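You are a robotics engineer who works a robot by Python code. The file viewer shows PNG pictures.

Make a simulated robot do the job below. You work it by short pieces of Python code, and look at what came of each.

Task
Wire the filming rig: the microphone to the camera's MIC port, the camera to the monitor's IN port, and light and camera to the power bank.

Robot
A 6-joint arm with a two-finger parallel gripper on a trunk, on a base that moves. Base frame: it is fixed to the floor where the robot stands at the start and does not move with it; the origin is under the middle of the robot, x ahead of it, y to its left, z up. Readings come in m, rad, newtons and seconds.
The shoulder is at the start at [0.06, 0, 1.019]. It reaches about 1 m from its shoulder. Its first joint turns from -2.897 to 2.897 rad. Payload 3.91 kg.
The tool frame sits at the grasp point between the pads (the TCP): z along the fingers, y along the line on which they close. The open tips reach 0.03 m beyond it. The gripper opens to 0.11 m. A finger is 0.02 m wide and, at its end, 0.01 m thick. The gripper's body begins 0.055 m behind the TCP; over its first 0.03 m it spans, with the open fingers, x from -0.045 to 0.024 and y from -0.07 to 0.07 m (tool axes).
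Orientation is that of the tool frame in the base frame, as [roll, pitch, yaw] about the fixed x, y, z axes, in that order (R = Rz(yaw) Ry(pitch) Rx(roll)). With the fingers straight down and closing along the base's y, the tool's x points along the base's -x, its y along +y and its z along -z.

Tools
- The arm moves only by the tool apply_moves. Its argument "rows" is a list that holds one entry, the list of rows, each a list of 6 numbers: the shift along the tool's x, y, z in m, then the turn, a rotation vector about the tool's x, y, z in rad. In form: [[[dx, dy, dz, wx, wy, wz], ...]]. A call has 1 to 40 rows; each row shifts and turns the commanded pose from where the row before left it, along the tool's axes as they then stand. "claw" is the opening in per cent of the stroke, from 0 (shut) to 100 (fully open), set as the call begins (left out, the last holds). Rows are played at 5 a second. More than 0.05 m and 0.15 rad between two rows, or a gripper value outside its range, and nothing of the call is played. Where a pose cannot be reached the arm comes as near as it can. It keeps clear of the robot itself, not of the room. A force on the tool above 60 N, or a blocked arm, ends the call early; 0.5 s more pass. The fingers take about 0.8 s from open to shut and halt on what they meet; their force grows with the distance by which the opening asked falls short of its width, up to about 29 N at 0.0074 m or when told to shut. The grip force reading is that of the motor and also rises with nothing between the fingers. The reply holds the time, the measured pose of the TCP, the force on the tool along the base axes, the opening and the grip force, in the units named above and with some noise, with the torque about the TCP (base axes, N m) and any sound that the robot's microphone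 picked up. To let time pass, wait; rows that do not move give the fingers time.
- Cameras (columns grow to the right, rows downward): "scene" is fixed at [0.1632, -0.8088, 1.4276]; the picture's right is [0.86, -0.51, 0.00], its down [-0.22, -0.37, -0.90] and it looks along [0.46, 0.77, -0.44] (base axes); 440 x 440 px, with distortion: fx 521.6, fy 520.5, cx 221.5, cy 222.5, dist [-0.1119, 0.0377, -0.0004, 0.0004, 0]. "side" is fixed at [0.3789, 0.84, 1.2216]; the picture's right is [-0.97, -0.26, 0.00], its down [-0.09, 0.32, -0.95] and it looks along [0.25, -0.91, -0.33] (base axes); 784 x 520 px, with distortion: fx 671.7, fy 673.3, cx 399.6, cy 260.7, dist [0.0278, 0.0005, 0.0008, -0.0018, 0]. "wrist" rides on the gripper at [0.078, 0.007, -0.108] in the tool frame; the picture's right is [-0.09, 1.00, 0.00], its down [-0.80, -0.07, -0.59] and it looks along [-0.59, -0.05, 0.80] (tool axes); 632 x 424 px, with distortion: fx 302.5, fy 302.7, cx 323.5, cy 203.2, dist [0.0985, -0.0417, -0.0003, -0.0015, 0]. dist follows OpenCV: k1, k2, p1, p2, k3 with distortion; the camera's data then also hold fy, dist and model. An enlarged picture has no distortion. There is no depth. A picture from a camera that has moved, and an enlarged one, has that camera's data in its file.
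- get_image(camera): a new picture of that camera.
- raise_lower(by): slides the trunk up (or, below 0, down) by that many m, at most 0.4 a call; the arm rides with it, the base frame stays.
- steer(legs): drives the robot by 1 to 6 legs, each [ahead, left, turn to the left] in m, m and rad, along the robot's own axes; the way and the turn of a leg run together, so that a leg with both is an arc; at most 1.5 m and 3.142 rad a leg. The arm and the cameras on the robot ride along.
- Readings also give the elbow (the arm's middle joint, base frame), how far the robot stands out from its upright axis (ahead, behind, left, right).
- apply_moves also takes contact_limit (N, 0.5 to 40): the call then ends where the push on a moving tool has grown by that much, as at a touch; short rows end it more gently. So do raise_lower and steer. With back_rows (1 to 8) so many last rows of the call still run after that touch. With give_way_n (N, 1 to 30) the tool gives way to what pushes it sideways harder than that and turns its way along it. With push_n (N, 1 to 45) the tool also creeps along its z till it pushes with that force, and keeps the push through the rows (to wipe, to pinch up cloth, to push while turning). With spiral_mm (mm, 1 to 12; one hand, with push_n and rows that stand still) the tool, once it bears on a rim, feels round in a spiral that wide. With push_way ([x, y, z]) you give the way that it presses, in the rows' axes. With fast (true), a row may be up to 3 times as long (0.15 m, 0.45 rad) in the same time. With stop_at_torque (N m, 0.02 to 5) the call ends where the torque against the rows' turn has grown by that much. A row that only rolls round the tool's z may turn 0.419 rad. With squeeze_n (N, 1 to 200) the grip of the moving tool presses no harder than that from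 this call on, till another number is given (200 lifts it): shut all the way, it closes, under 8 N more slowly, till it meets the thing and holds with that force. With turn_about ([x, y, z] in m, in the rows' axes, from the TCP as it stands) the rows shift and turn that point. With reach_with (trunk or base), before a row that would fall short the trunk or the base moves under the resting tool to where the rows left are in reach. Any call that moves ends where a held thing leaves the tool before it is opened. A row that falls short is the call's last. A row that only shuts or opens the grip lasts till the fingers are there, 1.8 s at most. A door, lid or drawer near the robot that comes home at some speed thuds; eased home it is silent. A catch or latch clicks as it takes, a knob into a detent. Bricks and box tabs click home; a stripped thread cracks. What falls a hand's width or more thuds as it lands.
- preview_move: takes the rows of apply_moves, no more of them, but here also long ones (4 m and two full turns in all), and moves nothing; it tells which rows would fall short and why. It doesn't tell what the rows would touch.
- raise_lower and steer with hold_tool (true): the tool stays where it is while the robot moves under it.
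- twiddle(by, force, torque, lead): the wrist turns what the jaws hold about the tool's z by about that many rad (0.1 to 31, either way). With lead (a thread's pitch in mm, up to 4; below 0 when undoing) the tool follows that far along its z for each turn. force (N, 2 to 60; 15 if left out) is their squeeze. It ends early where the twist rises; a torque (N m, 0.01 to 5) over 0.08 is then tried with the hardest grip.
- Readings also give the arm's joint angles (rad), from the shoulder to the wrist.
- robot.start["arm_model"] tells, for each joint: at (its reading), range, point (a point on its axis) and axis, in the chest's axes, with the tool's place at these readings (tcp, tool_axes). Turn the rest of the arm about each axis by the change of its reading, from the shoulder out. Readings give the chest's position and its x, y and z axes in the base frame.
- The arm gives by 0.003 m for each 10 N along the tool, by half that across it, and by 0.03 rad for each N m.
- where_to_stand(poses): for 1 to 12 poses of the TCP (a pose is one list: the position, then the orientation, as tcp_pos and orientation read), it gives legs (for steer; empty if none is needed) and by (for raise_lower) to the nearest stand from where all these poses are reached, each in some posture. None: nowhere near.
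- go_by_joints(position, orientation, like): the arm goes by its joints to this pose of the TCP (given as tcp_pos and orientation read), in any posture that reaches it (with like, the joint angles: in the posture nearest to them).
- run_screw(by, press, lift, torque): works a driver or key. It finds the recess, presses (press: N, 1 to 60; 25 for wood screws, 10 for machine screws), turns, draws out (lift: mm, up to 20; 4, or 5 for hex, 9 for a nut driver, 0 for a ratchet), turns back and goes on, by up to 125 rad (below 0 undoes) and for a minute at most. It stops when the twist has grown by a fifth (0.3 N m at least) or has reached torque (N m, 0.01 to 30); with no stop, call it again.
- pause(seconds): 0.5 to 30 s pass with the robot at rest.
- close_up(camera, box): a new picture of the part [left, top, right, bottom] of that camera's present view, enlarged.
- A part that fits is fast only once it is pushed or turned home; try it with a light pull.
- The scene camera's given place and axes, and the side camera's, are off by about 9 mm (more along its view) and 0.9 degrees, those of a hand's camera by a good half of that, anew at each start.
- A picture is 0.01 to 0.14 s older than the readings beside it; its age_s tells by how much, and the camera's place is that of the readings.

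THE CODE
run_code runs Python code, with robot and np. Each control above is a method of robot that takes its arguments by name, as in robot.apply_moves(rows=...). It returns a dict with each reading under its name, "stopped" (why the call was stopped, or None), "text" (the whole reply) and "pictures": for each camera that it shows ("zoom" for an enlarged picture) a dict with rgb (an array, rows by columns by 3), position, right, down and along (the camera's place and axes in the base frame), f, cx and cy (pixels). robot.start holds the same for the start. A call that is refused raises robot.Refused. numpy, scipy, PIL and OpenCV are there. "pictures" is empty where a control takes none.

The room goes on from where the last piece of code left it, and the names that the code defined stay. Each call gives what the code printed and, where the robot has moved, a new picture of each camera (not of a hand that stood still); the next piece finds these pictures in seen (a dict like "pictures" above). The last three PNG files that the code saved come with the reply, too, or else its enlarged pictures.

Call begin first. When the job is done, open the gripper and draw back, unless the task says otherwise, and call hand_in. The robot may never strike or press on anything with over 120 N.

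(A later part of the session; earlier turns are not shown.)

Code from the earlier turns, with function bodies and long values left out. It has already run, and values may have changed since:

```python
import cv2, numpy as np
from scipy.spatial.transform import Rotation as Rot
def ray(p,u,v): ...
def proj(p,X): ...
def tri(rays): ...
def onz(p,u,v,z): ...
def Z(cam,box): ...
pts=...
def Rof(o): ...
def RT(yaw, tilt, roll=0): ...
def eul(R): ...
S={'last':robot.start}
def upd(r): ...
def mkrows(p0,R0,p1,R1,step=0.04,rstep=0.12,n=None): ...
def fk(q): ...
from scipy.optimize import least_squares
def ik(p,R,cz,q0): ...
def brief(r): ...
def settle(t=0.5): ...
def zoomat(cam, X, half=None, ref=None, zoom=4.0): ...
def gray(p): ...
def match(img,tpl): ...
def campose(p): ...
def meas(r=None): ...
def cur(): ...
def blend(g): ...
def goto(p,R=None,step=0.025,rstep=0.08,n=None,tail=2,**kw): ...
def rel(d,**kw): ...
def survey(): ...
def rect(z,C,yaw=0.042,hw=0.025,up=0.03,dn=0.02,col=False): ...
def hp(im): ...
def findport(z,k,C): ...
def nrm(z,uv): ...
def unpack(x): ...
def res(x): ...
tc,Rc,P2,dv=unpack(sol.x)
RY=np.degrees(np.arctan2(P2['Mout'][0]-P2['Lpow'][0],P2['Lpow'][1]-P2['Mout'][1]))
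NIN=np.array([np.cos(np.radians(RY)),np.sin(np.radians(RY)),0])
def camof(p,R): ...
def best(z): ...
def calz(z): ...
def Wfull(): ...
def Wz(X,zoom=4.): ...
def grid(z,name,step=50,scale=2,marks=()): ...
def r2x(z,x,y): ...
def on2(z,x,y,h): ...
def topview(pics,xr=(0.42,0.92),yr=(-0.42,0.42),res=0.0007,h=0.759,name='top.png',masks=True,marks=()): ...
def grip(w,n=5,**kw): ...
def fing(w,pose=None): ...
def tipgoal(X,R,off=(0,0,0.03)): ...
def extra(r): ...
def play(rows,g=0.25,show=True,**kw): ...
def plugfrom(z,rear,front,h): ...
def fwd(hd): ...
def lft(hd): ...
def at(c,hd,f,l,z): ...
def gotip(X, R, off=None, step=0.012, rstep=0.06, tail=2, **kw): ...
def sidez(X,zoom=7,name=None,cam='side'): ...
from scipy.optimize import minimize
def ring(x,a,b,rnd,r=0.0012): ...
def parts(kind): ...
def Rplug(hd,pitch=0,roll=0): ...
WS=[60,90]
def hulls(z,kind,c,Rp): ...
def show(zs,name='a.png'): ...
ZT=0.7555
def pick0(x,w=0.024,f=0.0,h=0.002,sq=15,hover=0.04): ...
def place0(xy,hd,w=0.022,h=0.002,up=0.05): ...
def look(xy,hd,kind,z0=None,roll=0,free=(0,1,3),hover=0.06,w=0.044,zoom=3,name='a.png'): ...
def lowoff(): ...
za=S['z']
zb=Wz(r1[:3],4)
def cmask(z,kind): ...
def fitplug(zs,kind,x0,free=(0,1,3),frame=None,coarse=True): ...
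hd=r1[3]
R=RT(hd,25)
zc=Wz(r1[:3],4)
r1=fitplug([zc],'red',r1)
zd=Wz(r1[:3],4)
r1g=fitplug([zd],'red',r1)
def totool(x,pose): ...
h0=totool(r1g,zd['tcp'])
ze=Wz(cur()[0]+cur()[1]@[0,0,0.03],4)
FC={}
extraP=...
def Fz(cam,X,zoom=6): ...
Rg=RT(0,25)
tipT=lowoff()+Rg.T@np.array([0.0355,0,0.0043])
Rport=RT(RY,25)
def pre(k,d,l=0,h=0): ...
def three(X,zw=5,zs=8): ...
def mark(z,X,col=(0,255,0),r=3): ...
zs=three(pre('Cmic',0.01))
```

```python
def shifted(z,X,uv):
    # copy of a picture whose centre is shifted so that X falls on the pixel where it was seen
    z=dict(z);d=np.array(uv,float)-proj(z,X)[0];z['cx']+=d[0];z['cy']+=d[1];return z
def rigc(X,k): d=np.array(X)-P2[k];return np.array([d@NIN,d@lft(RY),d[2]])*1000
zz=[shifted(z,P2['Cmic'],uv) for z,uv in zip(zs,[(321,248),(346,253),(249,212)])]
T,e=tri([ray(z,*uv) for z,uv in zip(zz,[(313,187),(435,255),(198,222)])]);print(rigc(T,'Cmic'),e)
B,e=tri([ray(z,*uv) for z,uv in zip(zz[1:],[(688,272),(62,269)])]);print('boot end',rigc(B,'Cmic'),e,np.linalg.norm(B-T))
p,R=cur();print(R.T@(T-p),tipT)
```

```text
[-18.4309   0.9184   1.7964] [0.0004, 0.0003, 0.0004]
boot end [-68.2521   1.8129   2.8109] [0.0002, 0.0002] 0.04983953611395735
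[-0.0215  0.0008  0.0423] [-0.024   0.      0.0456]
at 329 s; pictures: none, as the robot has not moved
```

```python
tipT=R.T@(T-p)
gotip(pre('Cmic',0.003),Rport,off=tipT,step=0.003,g=0)
def check(k,X=None,zw=6,zs=10):
    zs=three(P2[k]-NIN*0.005 if X is None else X,zw,zs)
    for z in zs: mark(z,P2[k]);mark(z,cur()[0]+cur()[1]@tipT,r=2)
    print('pred port',[proj(z,P2[k])[0].round(0) for z in zs],'pred tip',[proj(z,cur()[0]+cur()[1]@tipT)[0].round(0) for z in zs])
    for z,n in zip(zs,'abc'):
        z2=dict(z);z2['rgb']=(255*(z['rgb']/255.)**0.7).astype(np.uint8);show([z2],n+'.png')
    return zs
zs=check('Cmic')
```

```text
t 330.6 p [ 0.7899 -0.0014  0.833 ] err [ 1.7  0.4 -1.7] [-1. -3. -0.] F [-0.11, -0.23, 0.07] w 0.0098 g 28.9
pred port [array([315., 238.]), array([358., 258.]), array([231., 215.])] pred tip [array([313., 223.]), array([377., 259.]), array([221., 219.])]
at 331 s; pictures: scene, wrist, side, a.png, b.png, c.png
```

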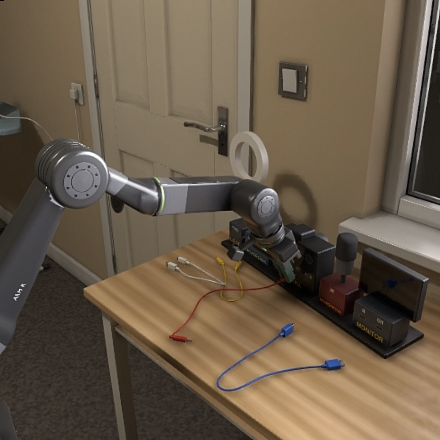

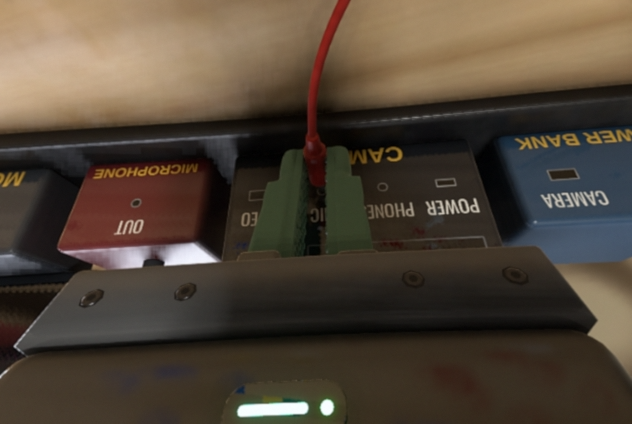

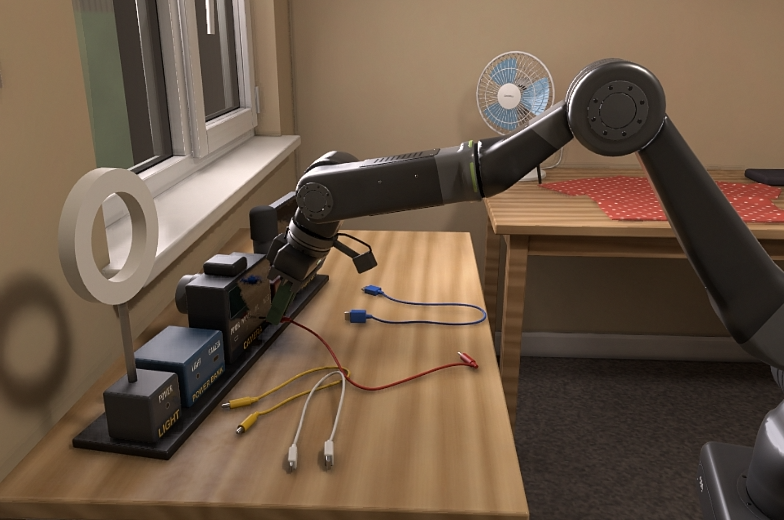

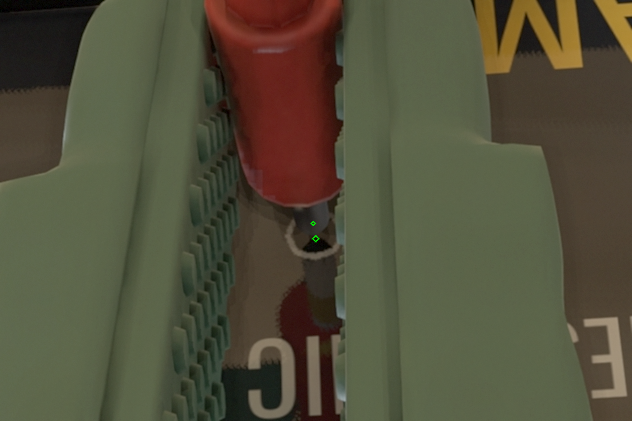

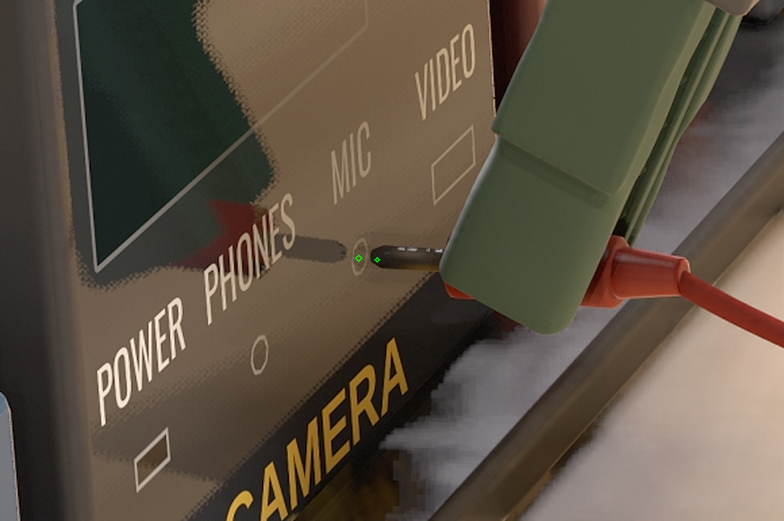

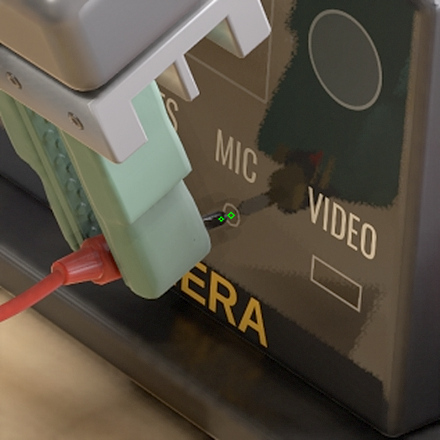

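```python
def depth(k): p,R=cur();return rigc(p+R@tipT,k).round(1)
def push(k,d,lim,step=0.001,**kw):
    r=rel(NIN*d,step=step,contact_limit=lim,tail=2,g=0,**kw);print('   tip',depth(k),'torque',r['ft_torque']);return r
rel((0,0,-0.0003),g=0,show=False)
for i in range(4):
    r=push('Cmic',0.004,12)
    if r['stopped']: break
z=Fz('side',P2['Cmic']-NIN*0.01,10);show([z],'b.png')
```

```text
t 332.9 p [ 0.7939 -0.0012  0.8327] err [-0.6 -1.4  1.1] [-1. -3. -0.] F [0.36, -0.14, -0.47] w 0.0098 g 28.5
   tip [ 1.   0.  -0.3] torque [0.02, -0.01, 0.01]
t 334.5 p [ 0.7979 -0.001   0.8327] err [-1.  -0.   0.2] [1. 4. 3.] F [-3.28, 0.94, -1.01] w 0.0098 g 28.8
   tip [ 5.   0.  -0.3] torque [0.02, 0.11, 0.01]
t 336.1 p [ 0.8019 -0.0007  0.8327] err [-0.8 -0.4 -1. ] [1. 6. 4.] F [-6.8, 2.33, -1.31] w 0.0098 g 28.8
   tip [ 9.   0.  -0.3] torque [0.06, 0.2, 0.05]
t 337.7 p [ 0.8059 -0.0005  0.8327] err [-2.9  0.3 -0.6] [ 3. 11.  4.] F [-11.97, 1.8, -0.73] w 0.0098 g 28.6
   tip [13.   0.  -0.3] torque [0.02, 0.3, 0.07]
at 338 s; pictures: scene, wrist, side, b.png
```

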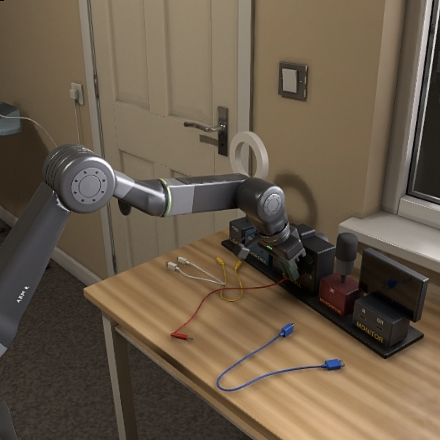

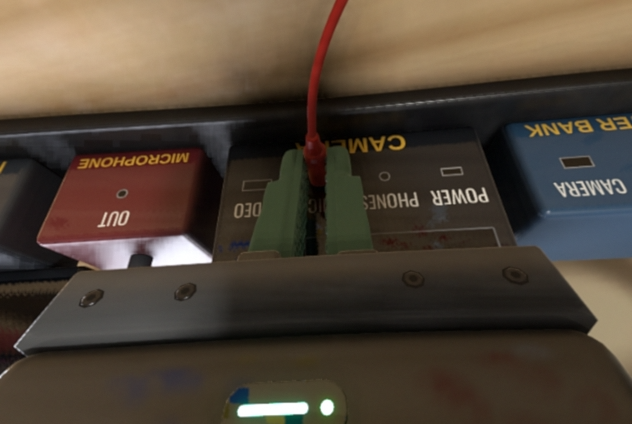

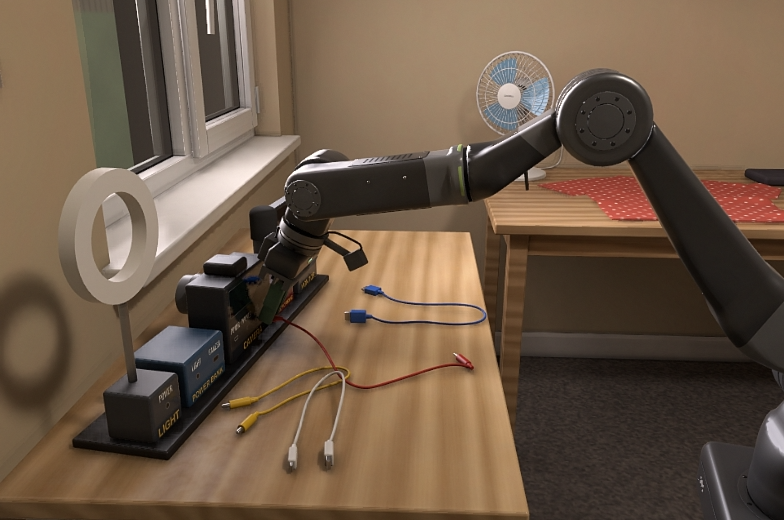

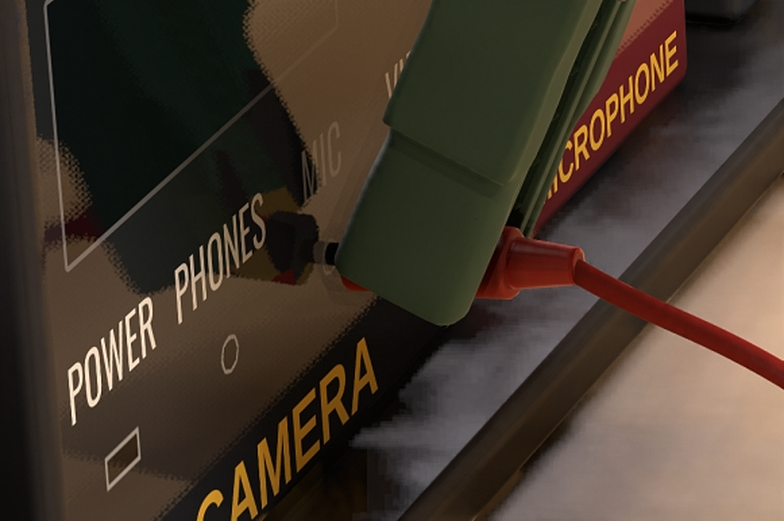

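```python
def rigcheck(ks=('Lpow','Cpow'),cam='side'):
    o=[]
    for k in ks:
        z=Fz(cam,P2[k],8);uv,s,s2=findport(z,k,P2[k]);o.append((k,(uv-proj(z,P2[k])[0]).round(1).tolist(),round(s,2)))
    print('rig',o)
rigcheck()
for i in range(4):
    r=push('Cmic',0.0015,12,step=0.00075)
    if r['stopped'] or r['mean force'][0]<-22 or extra(r): break
z=Fz('side',P2['Cmic']-NIN*0.01,10);show([z],'b.png');rigcheck()
```

```text
rig [('Lpow', [1.1, -2.3], 0.42), ('Cpow', [0.8, -1.6], 0.57)]
t 338.9 p [ 0.8074 -0.0004  0.8327] err [-2.4  0.3 -0.4] [ 3. 11.  4.] F [-10.87, 0.17, -1.99] w 0.0098 g 28.8
   tip [14.5  0.  -0.3] torque [0.03, 0.3, 0.05]
t 340.1 p [ 0.8089 -0.0004  0.8327] err [-2.3 -0.3 -0.1] [1. 9. 2.] F [-9.75, 0.6, -0.58] w 0.0098 g 28.7 heard: snap
   tip [16.   0.  -0.3] torque [0.03, 0.24, 0.04]
rig [('Lpow', [1.1, -2.3], 0.42), ('Cpow', [0.7, -1.6], 0.56)]
at 340 s; pictures: scene, wrist, side, b.png
```

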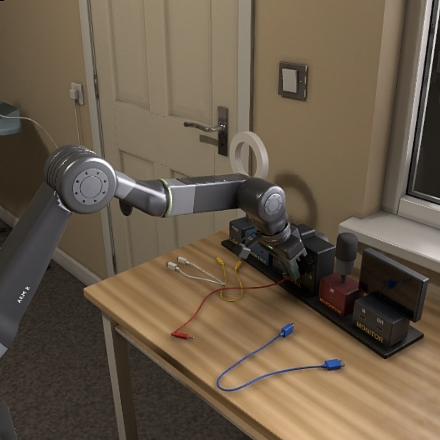

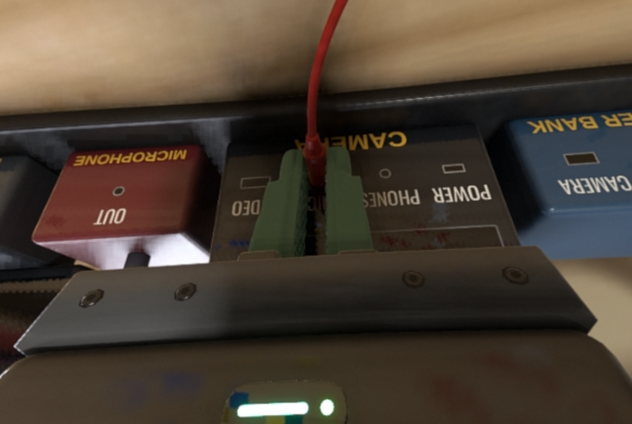

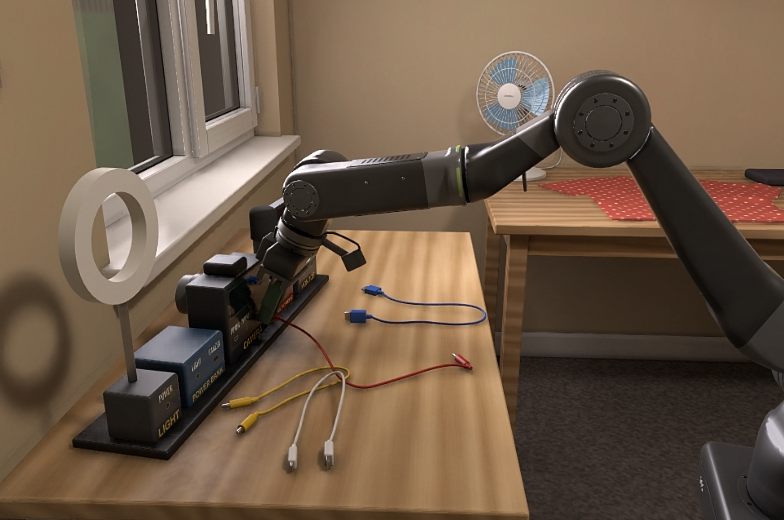

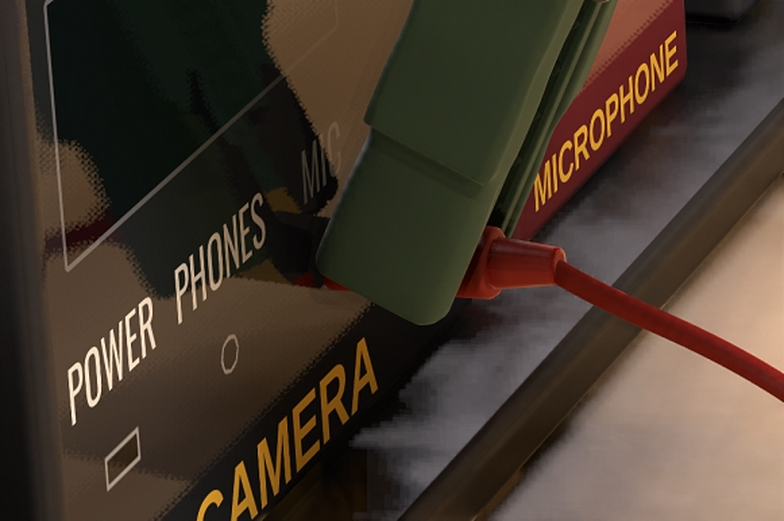

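```python
push('Cmic',0.001,10,step=0.0005)
for i in range(6):
    r=push('Cmic',-0.001,10,step=0.0005)
    if r['mean force'][0]>1.5: break
push('Cmic',0.0007,10)
grip(0.019,n=4,g=0) if False else play([[0.]*6]*4,claw=0.019/0.11*100,g=0)
p,R=cur();goto(p-R[:,2]*0.04,step=0.006)
z=Fz('side',P2['Cmic']-NIN*0.01,10);show([z],'b.png')
gotip((0.66,0.0,0.87),RT(0,0),step=0.025,claw=50)
gotip((0.54,-0.01,0.84),RT(-20,0),step=0.025)
z=Wz((0.52,-0.01,0.76),2);topview([z],xr=(0.45,0.60),yr=(-0.09,0.09),res=0.00028,name='a.png',h=0.761)
```

```text
t 341.3 p [ 0.8099 -0.0003  0.8327] err [-3.1 -0.3 -0. ] [-0. 10.  1.] F [-10.09, 0.94, -2.21] w 0.0098 g 29.2
   tip [17.   0.  -0.3] torque [0.03, 0.27, 0.04]
t 342.5 p [ 0.8089 -0.0004  0.8327] err [-2.  -0.2 -0. ] [-0. 10.  1.] F [-10.04, 0.27, -2.1] w 0.0098 g 29.0
   tip [16.   0.  -0.3] torque [0.01, 0.27, 0.04]
t 343.7 p [ 0.8079 -0.0004  0.8327] err [-1.1 -0.3 -0.2] [2. 5. 4.] F [-6.57, 1.02, -0.74] w 0.0098 g 29.0
   tip [15.   0.  -0.3] torque [0.05, 0.17, 0.02]
t 344.9 p [ 0.8069 -0.0005  0.8327] err [-0.1 -0.1 -0.2] [0. 5. 1.] F [-3.67, 0.2, -2.96] w 0.0098 g 28.8
   tip [14.   0.  -0.3] torque [0.03, 0.17, 0.04]
t 346.1 p [ 0.8059 -0.0005  0.8327] err [ 0.8 -0.2 -0.3] [0. 2. 3.] F [-2.1, 1.33, -2.84] w 0.0098 g 29.5
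   tip [13.   0.  -0.3] torque [0.03, 0.08, 0.05]
t 347.3 p [ 0.8049 -0.0006  0.8327] err [ 1.7 -0.1 -0.4] [ 2. -4.  4.] F [2.24, 1.66, -3.46] w 0.0098 g 29.5
   tip [12.   0.  -0.3] torque [0.05, -0.02, 0.01]
t 348.1 p [ 0.8056 -0.0005  0.8327] err [ 1.1 -0.2 -0.3] [1. 1. 3.] F [-0.55, 2.37, -3.3] w 0.0098 g 29.5
   tip [12.7  0.  -0.3] torque [0.06, 0.07, 0.07]
t 349.5 p [ 0.8056 -0.0005  0.8327] err [ 2.1 -0.7 -0.4] [1. 3. 3.] F [-0.36, 0.74, -0.79] w 0.0187 g 0.1
t 351.6 p [ 0.7886 -0.0017  0.8691] err [-0.3 -0.7  0.6] [1. 3. 3.] F [-0.45, -0.03, 0.38] w 0.0187 g 0.1
t 353.7 p [ 0.6602 -0.0003  0.9041] err [ 0.8 -1.2 -1.6] [-0. -3. -2.] F [-0.57, -0.16, 0.07] w 0.0548 g 0.0
t 355.5 p [ 0.5402 -0.0096  0.8744] err [ 0.7  1.7 -0.4] [-0. -3.  6.] F [-0.27, -0.13, -0.56] w 0.0548 g 0.0
at 356 s; pictures: scene, wrist, side, b.png, a.png
```

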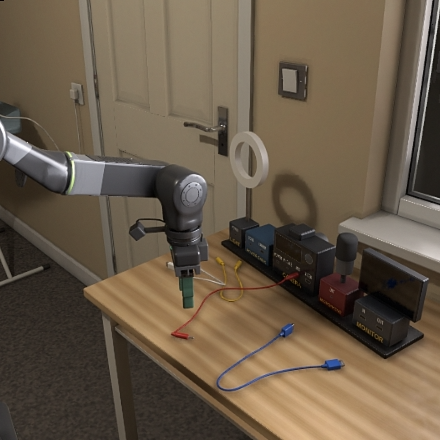

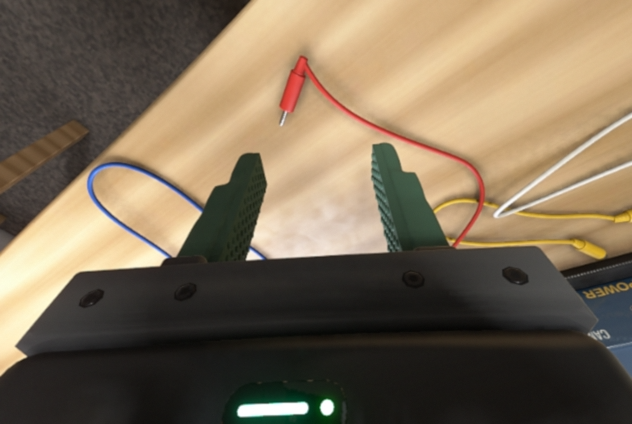

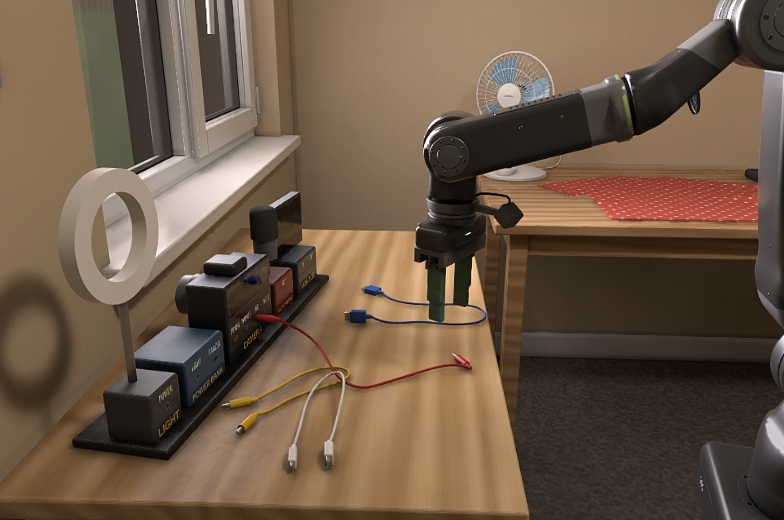

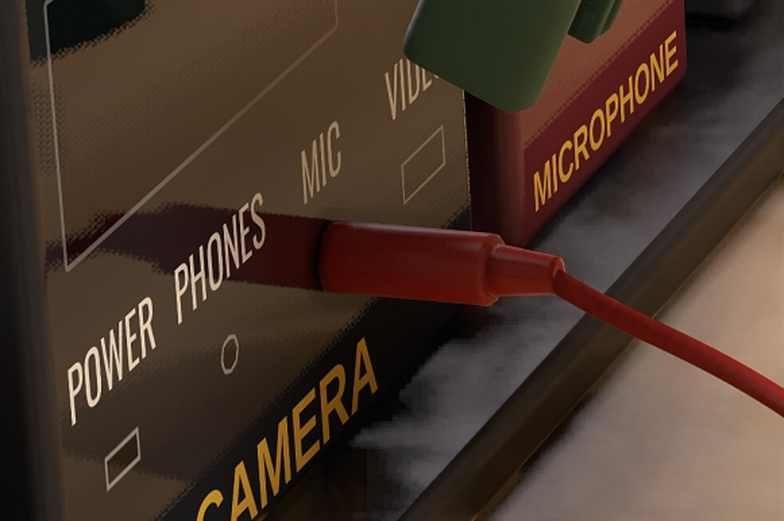

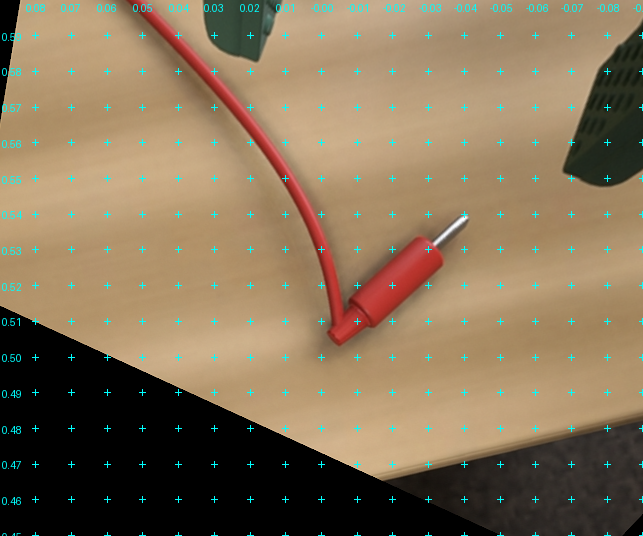

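```python
r2=fitplug([z],'red',(0.521,-0.021,0.761,-47,0,0));hd=r2[3];R=RT(hd,25)
pg=at(r2,hd,-0.0095,0,ZT+0.0012)-R@lowoff();print(ik(pg,R,0.8185,S['last']['joint angles']))
gotip(at(r2,hd,-0.0095,0,0.785),R,off=lowoff(),claw=0.018/0.11*100)
zb=Wz(r2[:3],4);r2b=fitplug([zb],'red',r2,coarse=False)
gotip(at(r2,hd,-0.0095,0,ZT+0.0012),R,off=lowoff(),step=0.005)
zc=Wz(r2[:3],4);show([zb,zc])
```

```text
red [  0.5213  -0.0207   0.761  -48.3101   0.       0.    ] score 0.88
(array([-0.2709,  0.4351,  0.    ,  1.873 , -0.6061,  0.7262,  1.5523]), np.float64(1.4777809609788493e-10), np.float64(0.09176644807294816))
t 358.2 p [ 0.5111 -0.0093  0.8209] err [-1.   0.5  1.5] [-1.  3.  1.] F [0.15, 0.06, -0.02] w 0.0174 g 0.0
red [  0.5231  -0.022    0.761  -47.9503   0.       0.    ] score 0.88
t 359.9 p [ 0.5112 -0.0094  0.7926] err [-0.6  0.2  1.7] [-1.  3.  1.] F [-0.71, -0.74, 4.71] w 0.0175 g 0.1
at 360 s; pictures: scene, wrist, side, a.png
```

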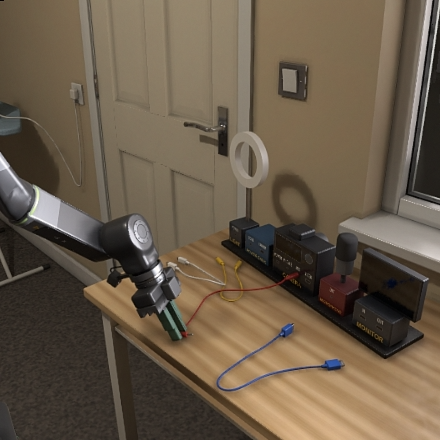

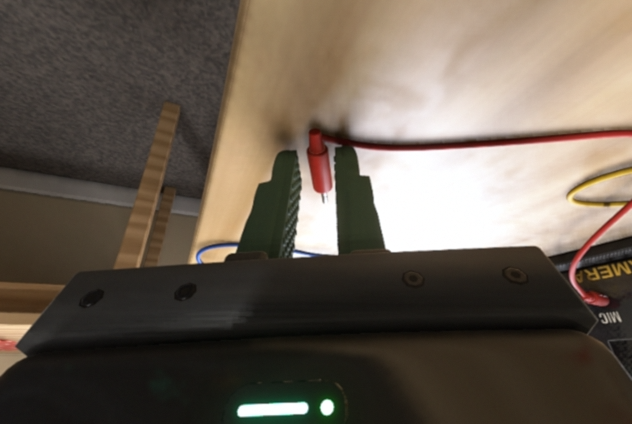

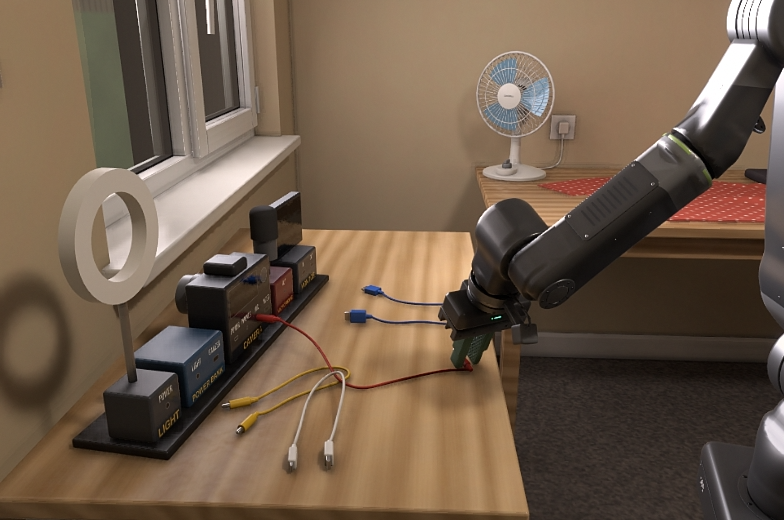

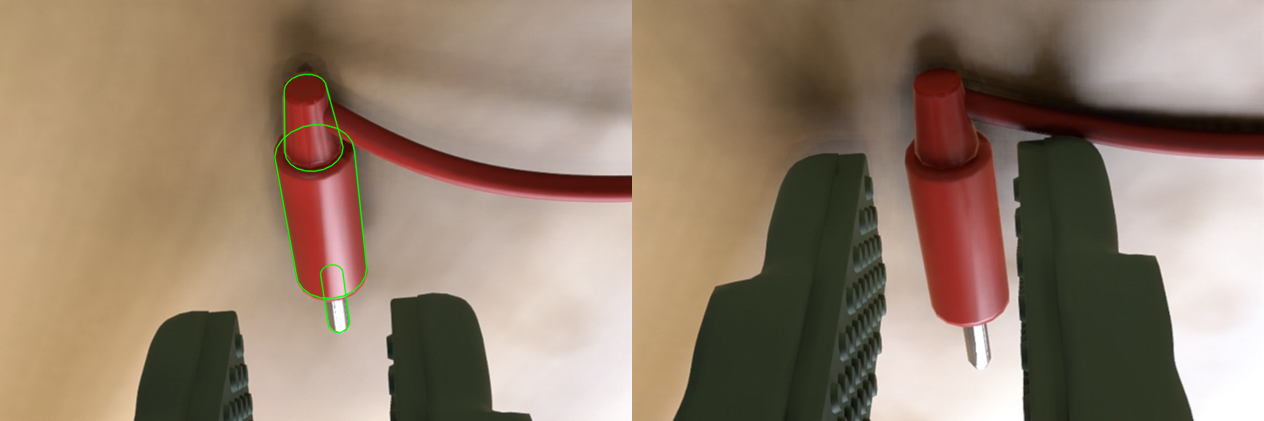

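```python
gotip(at(r2,hd,-0.0095,0,ZT+0.014),R,off=lowoff(),step=0.004)
zb=Wz(r2[:3],4);r2=fitplug([zb],'red',r2b);hd=r2[3];R=RT(hd,25)
gotip(at(r2,hd,-0.002,0,ZT+0.014),R,off=lowoff(),step=0.004)
r=gotip(at(r2,hd,-0.002,0,ZT+0.0015),R,off=lowoff(),step=0.003)
zc=Wz(r2[:3],4);show([zb,zc])
if r['mean force'][2]<2.5:
    grip(0,n=6,squeeze_n=15)
    gotip(at(r2,hd,0.0,0,ZT+0.02),R,off=lowoff(),step=0.006)
    gotip((0.60,-0.075,ZT+0.025),RT(-45,25),off=lowoff())
    gotip((0.675,-0.075,ZT+0.02),RT(-35,25),off=lowoff())
```

```text
t 361.2 p [ 0.5112 -0.0097  0.805 ] err [-0.5 -0.9  0.2] [0. 5. 4.] F [0.02, 0.07, -0.26] w 0.0179 g 0.1
red [  0.526   -0.0219   0.761  -48.8261   0.       0.    ] score 0.76
t 363.2 p [ 0.5213 -0.0164  0.8052] err [ 0.8 -0.6  0.8] [ 7.  0. -3.] F [-0.03, -0.02, -0.1] w 0.0179 g 0.0
t 364.7 p [ 0.521  -0.0166  0.7922] err [-0.3 -1.1 -1.2] [ 1. -4. -3.] F [-0.09, 0.41, -0.12] w 0.0178 g 0.1
t 366.8 p [ 0.521  -0.0166  0.7921] err [ 0.3 -0.7 -1. ] [-1.  0. -5.] F [-0.81, -0.47, 1.55] w 0.0101 g 14.9
t 368.1 p [ 0.5222 -0.0176  0.811 ] err [-0.7  0.8  0. ] [ 1. -2. -5.] F [0.1, -0.63, -0.44] w 0.0101 g 14.7
t 370.2 p [ 0.596  -0.0709  0.8165] err [-0.4  0.8  2.2] [-4. -4. -2.] F [0.03, -0.11, 0.13] w 0.0101 g 15.0
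t 372.1 p [ 0.6706 -0.0717  0.811 ] err [0.5 0.4 0. ] [-0.  4. -1.] F [0.55, 0.15, -0.23] w 0.0101 g 14.8
at 372 s; pictures: scene, wrist, side, a.png
```

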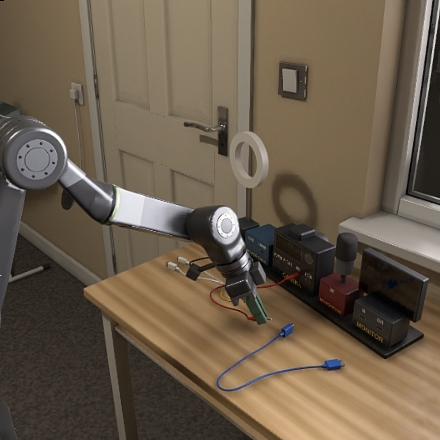

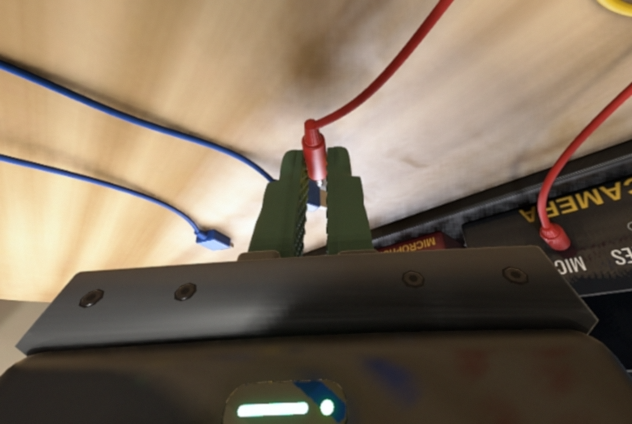

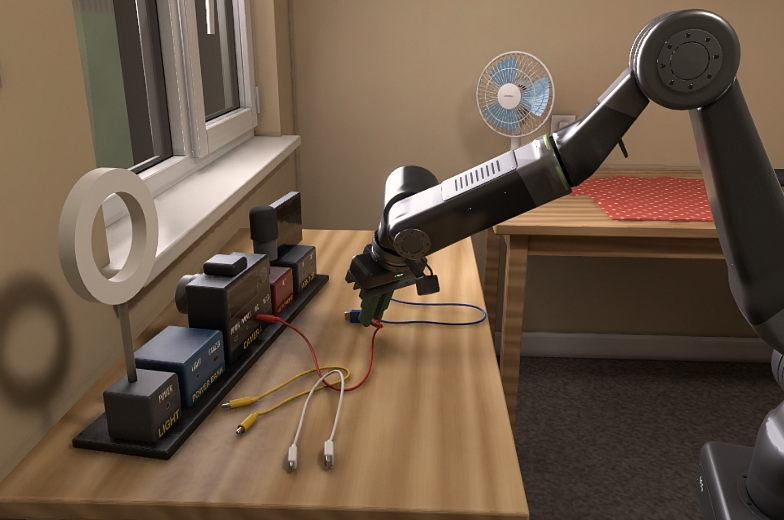

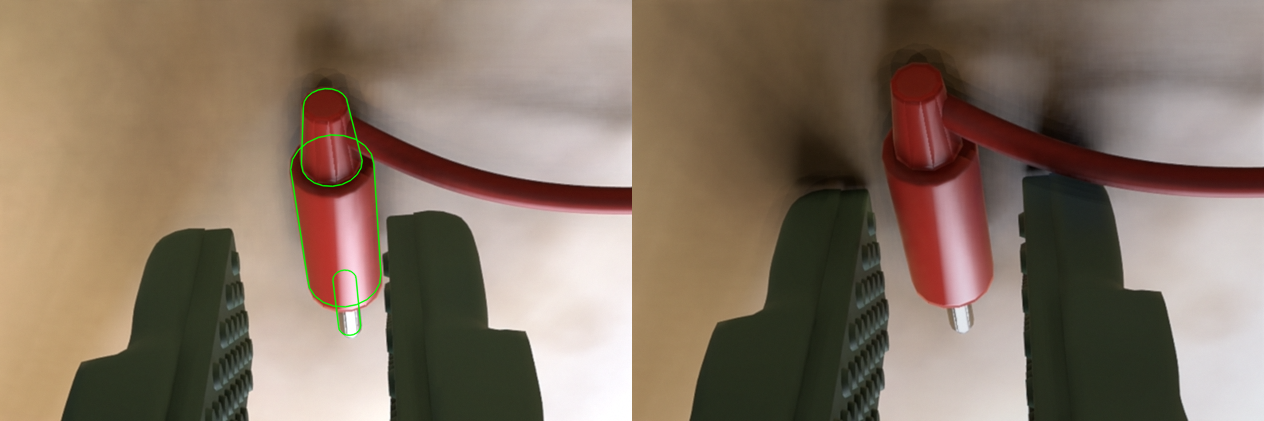

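```python
hd=-35;R=RT(hd,25);c=np.array([0.675,-0.075,0])
gotip(at(c,hd,0,0,ZT+0.0017),R,off=lowoff(),step=0.005)
grip(0.0145,n=4)
r=gotip(at(c,hd,-0.009,0,ZT+0.0013),R,off=lowoff(),step=0.002)
zb=Wz(at(c,hd,0,0,0.761),4)
grip(0,n=6,squeeze_n=200)
rel((0,0,0.04),step=0.008)
zc=Wz(cur()[0]+cur()[1]@[0,0,0.035],4);show([zb,zc],'c.png')
gotip(pre('Mic',0.06,0,0.005),Rport,off=tipT)
gotip(pre('Mic',0.018),Rport,off=tipT,step=0.006)
zs=three(pre('Mic',0.02))
for z in zs: mark(z,P2['Mic']);mark(z,cur()[0]+cur()[1]@tipT)
print([proj(z,P2['Mic'])[0].round(0) for z in zs])
def bright(z): z2=dict(z);z2['rgb']=(255*(z['rgb']/255.)**0.7).astype(np.uint8);return z2
show([bright(zs[0]),bright(zs[2])],'a.png');show([bright(zs[1])],'b.png')
```

```text
t 373.4 p [ 0.6707 -0.0721  0.7923] err [ 0.7 -0.9 -1.6] [-0.  4. -1.] F [0.33, -0.61, -0.47] w 0.0101 g 15.1
t 374.8 p [ 0.6707 -0.0719  0.7924] err [0.1 1.9 0.8] [-0.  3. -1.] F [0.13, -0.17, 0.12] w 0.0148 g 0.0
t 376.3 p [ 0.6635 -0.0669  0.7919] err [ 1.5 -0.7 -1.5] [-0.  4. -1.] F [0.51, -0.04, 0.78] w 0.0148 g 0.1
t 378.1 p [ 0.6635 -0.0668  0.7919] err [ 0.2  0.3 -0.2] [-0.  3. -1.] F [0.14, -0.11, 0.36] w 0.0098 g 29.0
t 379.8 p [ 0.6635 -0.0666  0.8314] err [-0.   0.7 -1.8] [-0.  3. -1.] F [0.24, -0.36, 0.18] w 0.0098 g 28.6
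t 382.7 p [ 0.7391 -0.1163  0.8378] err [-0.6  0.6 -0.4] [ 3. -4. -2.] F [-0.37, 0.06, -0.16] w 0.0098 g 28.7
t 384.8 p [ 0.7813 -0.1133  0.8331] err [0.6 3.2 0.6] [ 2. -4. -3.] F [0.38, 0.06, -0.16] w 0.0098 g 28.7
[array([320., 285.]), array([301., 255.]), array([272., 197.])]
at 385 s; pictures: scene, wrist, side, c.png, a.png, b.png
```

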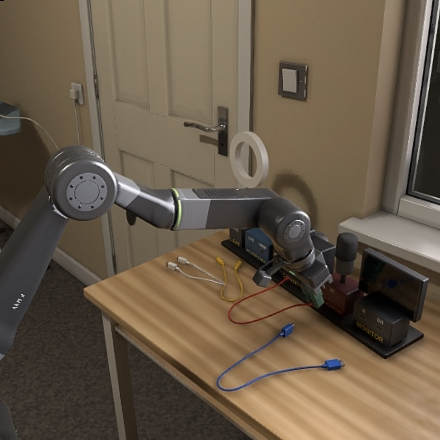

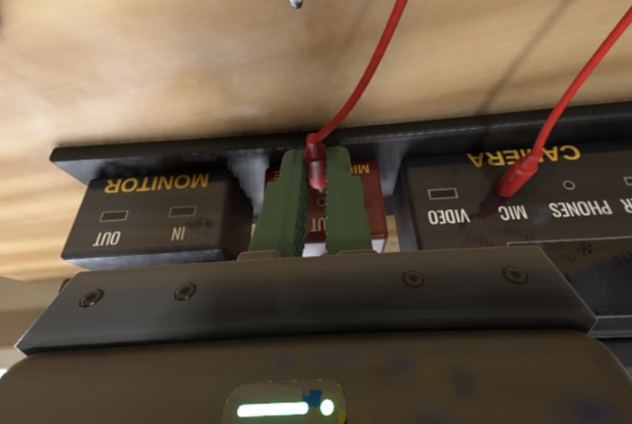

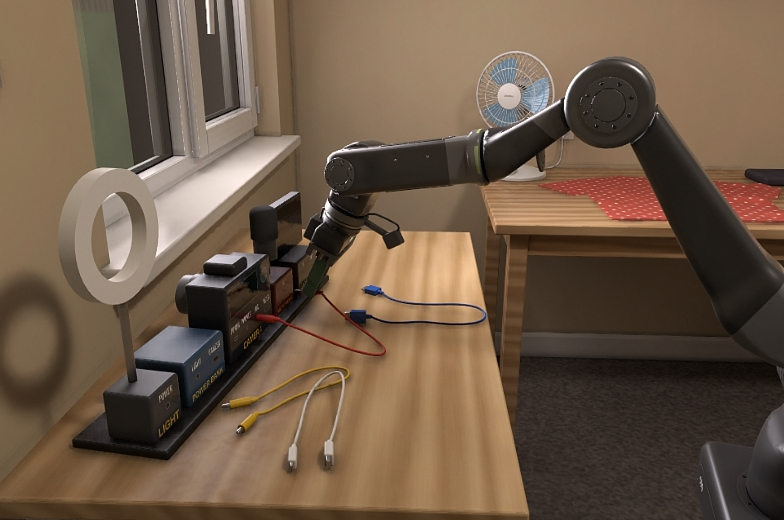

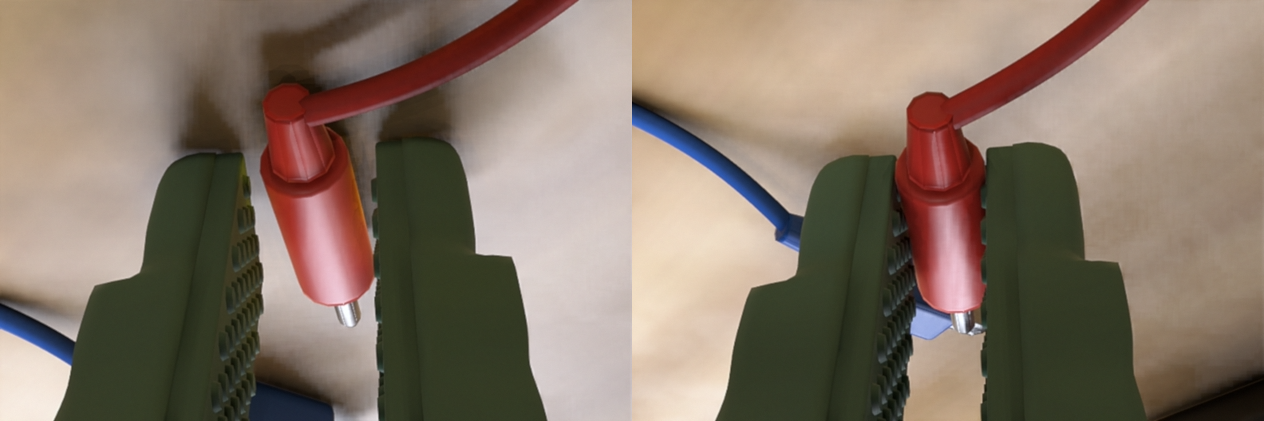

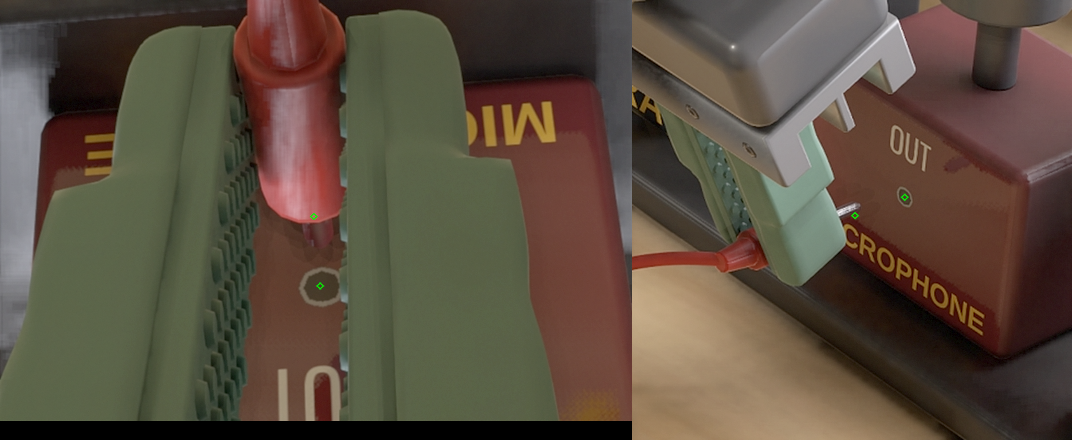

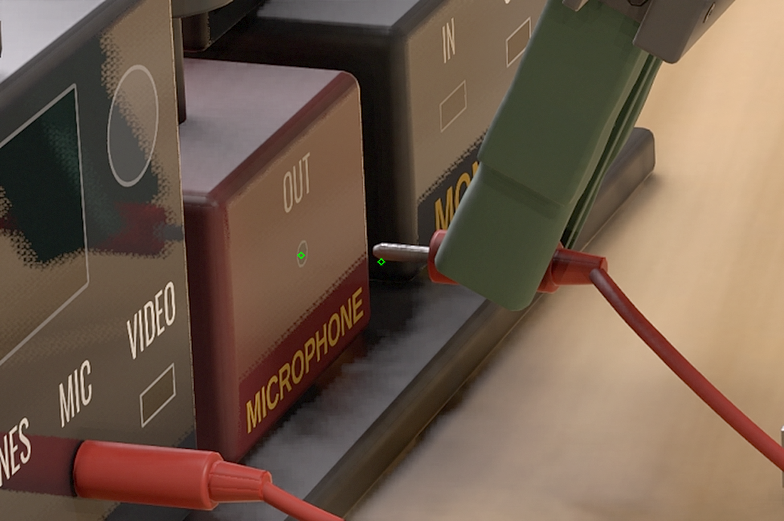

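```python
def measure(k,zs,port,tip,boot=None):
    global tipT
    zz=[shifted(z,P2[k],uv) if uv is not None else z for z,uv in zip(zs,port)]
    T,e=tri([ray(z,*uv) for z,uv in zip(zz,tip) if uv is not None]);print('tip',rigc(T,k),e)
    if boot:
        B,e=tri([ray(z,*uv) for z,uv in zip(zz,boot) if uv is not None]);d=rigc(T,k)-rigc(B,k)
        print('boot',rigc(B,k),e,'len',np.linalg.norm(d),'yaw',np.degrees(np.arctan2(d[1],d[0])),'pitch',np.degrees(np.arctan2(d[2],d[0])))
    p,R=cur();tipT=R.T@(T-p);print('tipT',tipT)
measure('Mic',zs,[(320,287),(302,253),(273,197)],[(317,239),(373,250),(228,206)],[None,(604,270),(88,262)])
gotip(pre('Mic',0.003),Rport,off=tipT,step=0.003,g=0)
def check(k,X=None,zw=6,zs=10):
    zs=three(P2[k]-NIN*0.005 if X is None else X,zw,zs)
    for z in zs: mark(z,P2[k]);mark(z,cur()[0]+cur()[1]@tipT,r=2)
    print('pred port',[proj(z,P2[k])[0].round(0) for z in zs],'pred tip',[proj(z,cur()[0]+cur()[1]@tipT)[0].round(0) for z in zs])
    show([bright(zs[0]),bright(zs[2])],'a.png');show([bright(zs[1])],'b.png')
    return zs
zs=check('Mic')
```

```text
tip [-16.035    1.0008   2.2197] [0.0001, 0.0, 0.0001]
boot [-65.9043   2.0473   2.1411] [0.0003, 0.0003] len 49.88034147717777 yaw -1.2022502129994692 pitch 0.09029614857127212
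tipT [-0.024   0.001   0.0412]
t 386.3 p [ 0.7944 -0.1136  0.8309] err [-0.2  1.  -0.3] [ 2. -4. -3.] F [0.29, -0.48, -0.37] w 0.0098 g 29.6
pred port [array([318., 238.]), array([363., 259.]), array([232., 216.])] pred tip [array([316., 224.]), array([380., 260.]), array([222., 220.])]
at 386 s; pictures: scene, wrist, side, a.png, b.png
```

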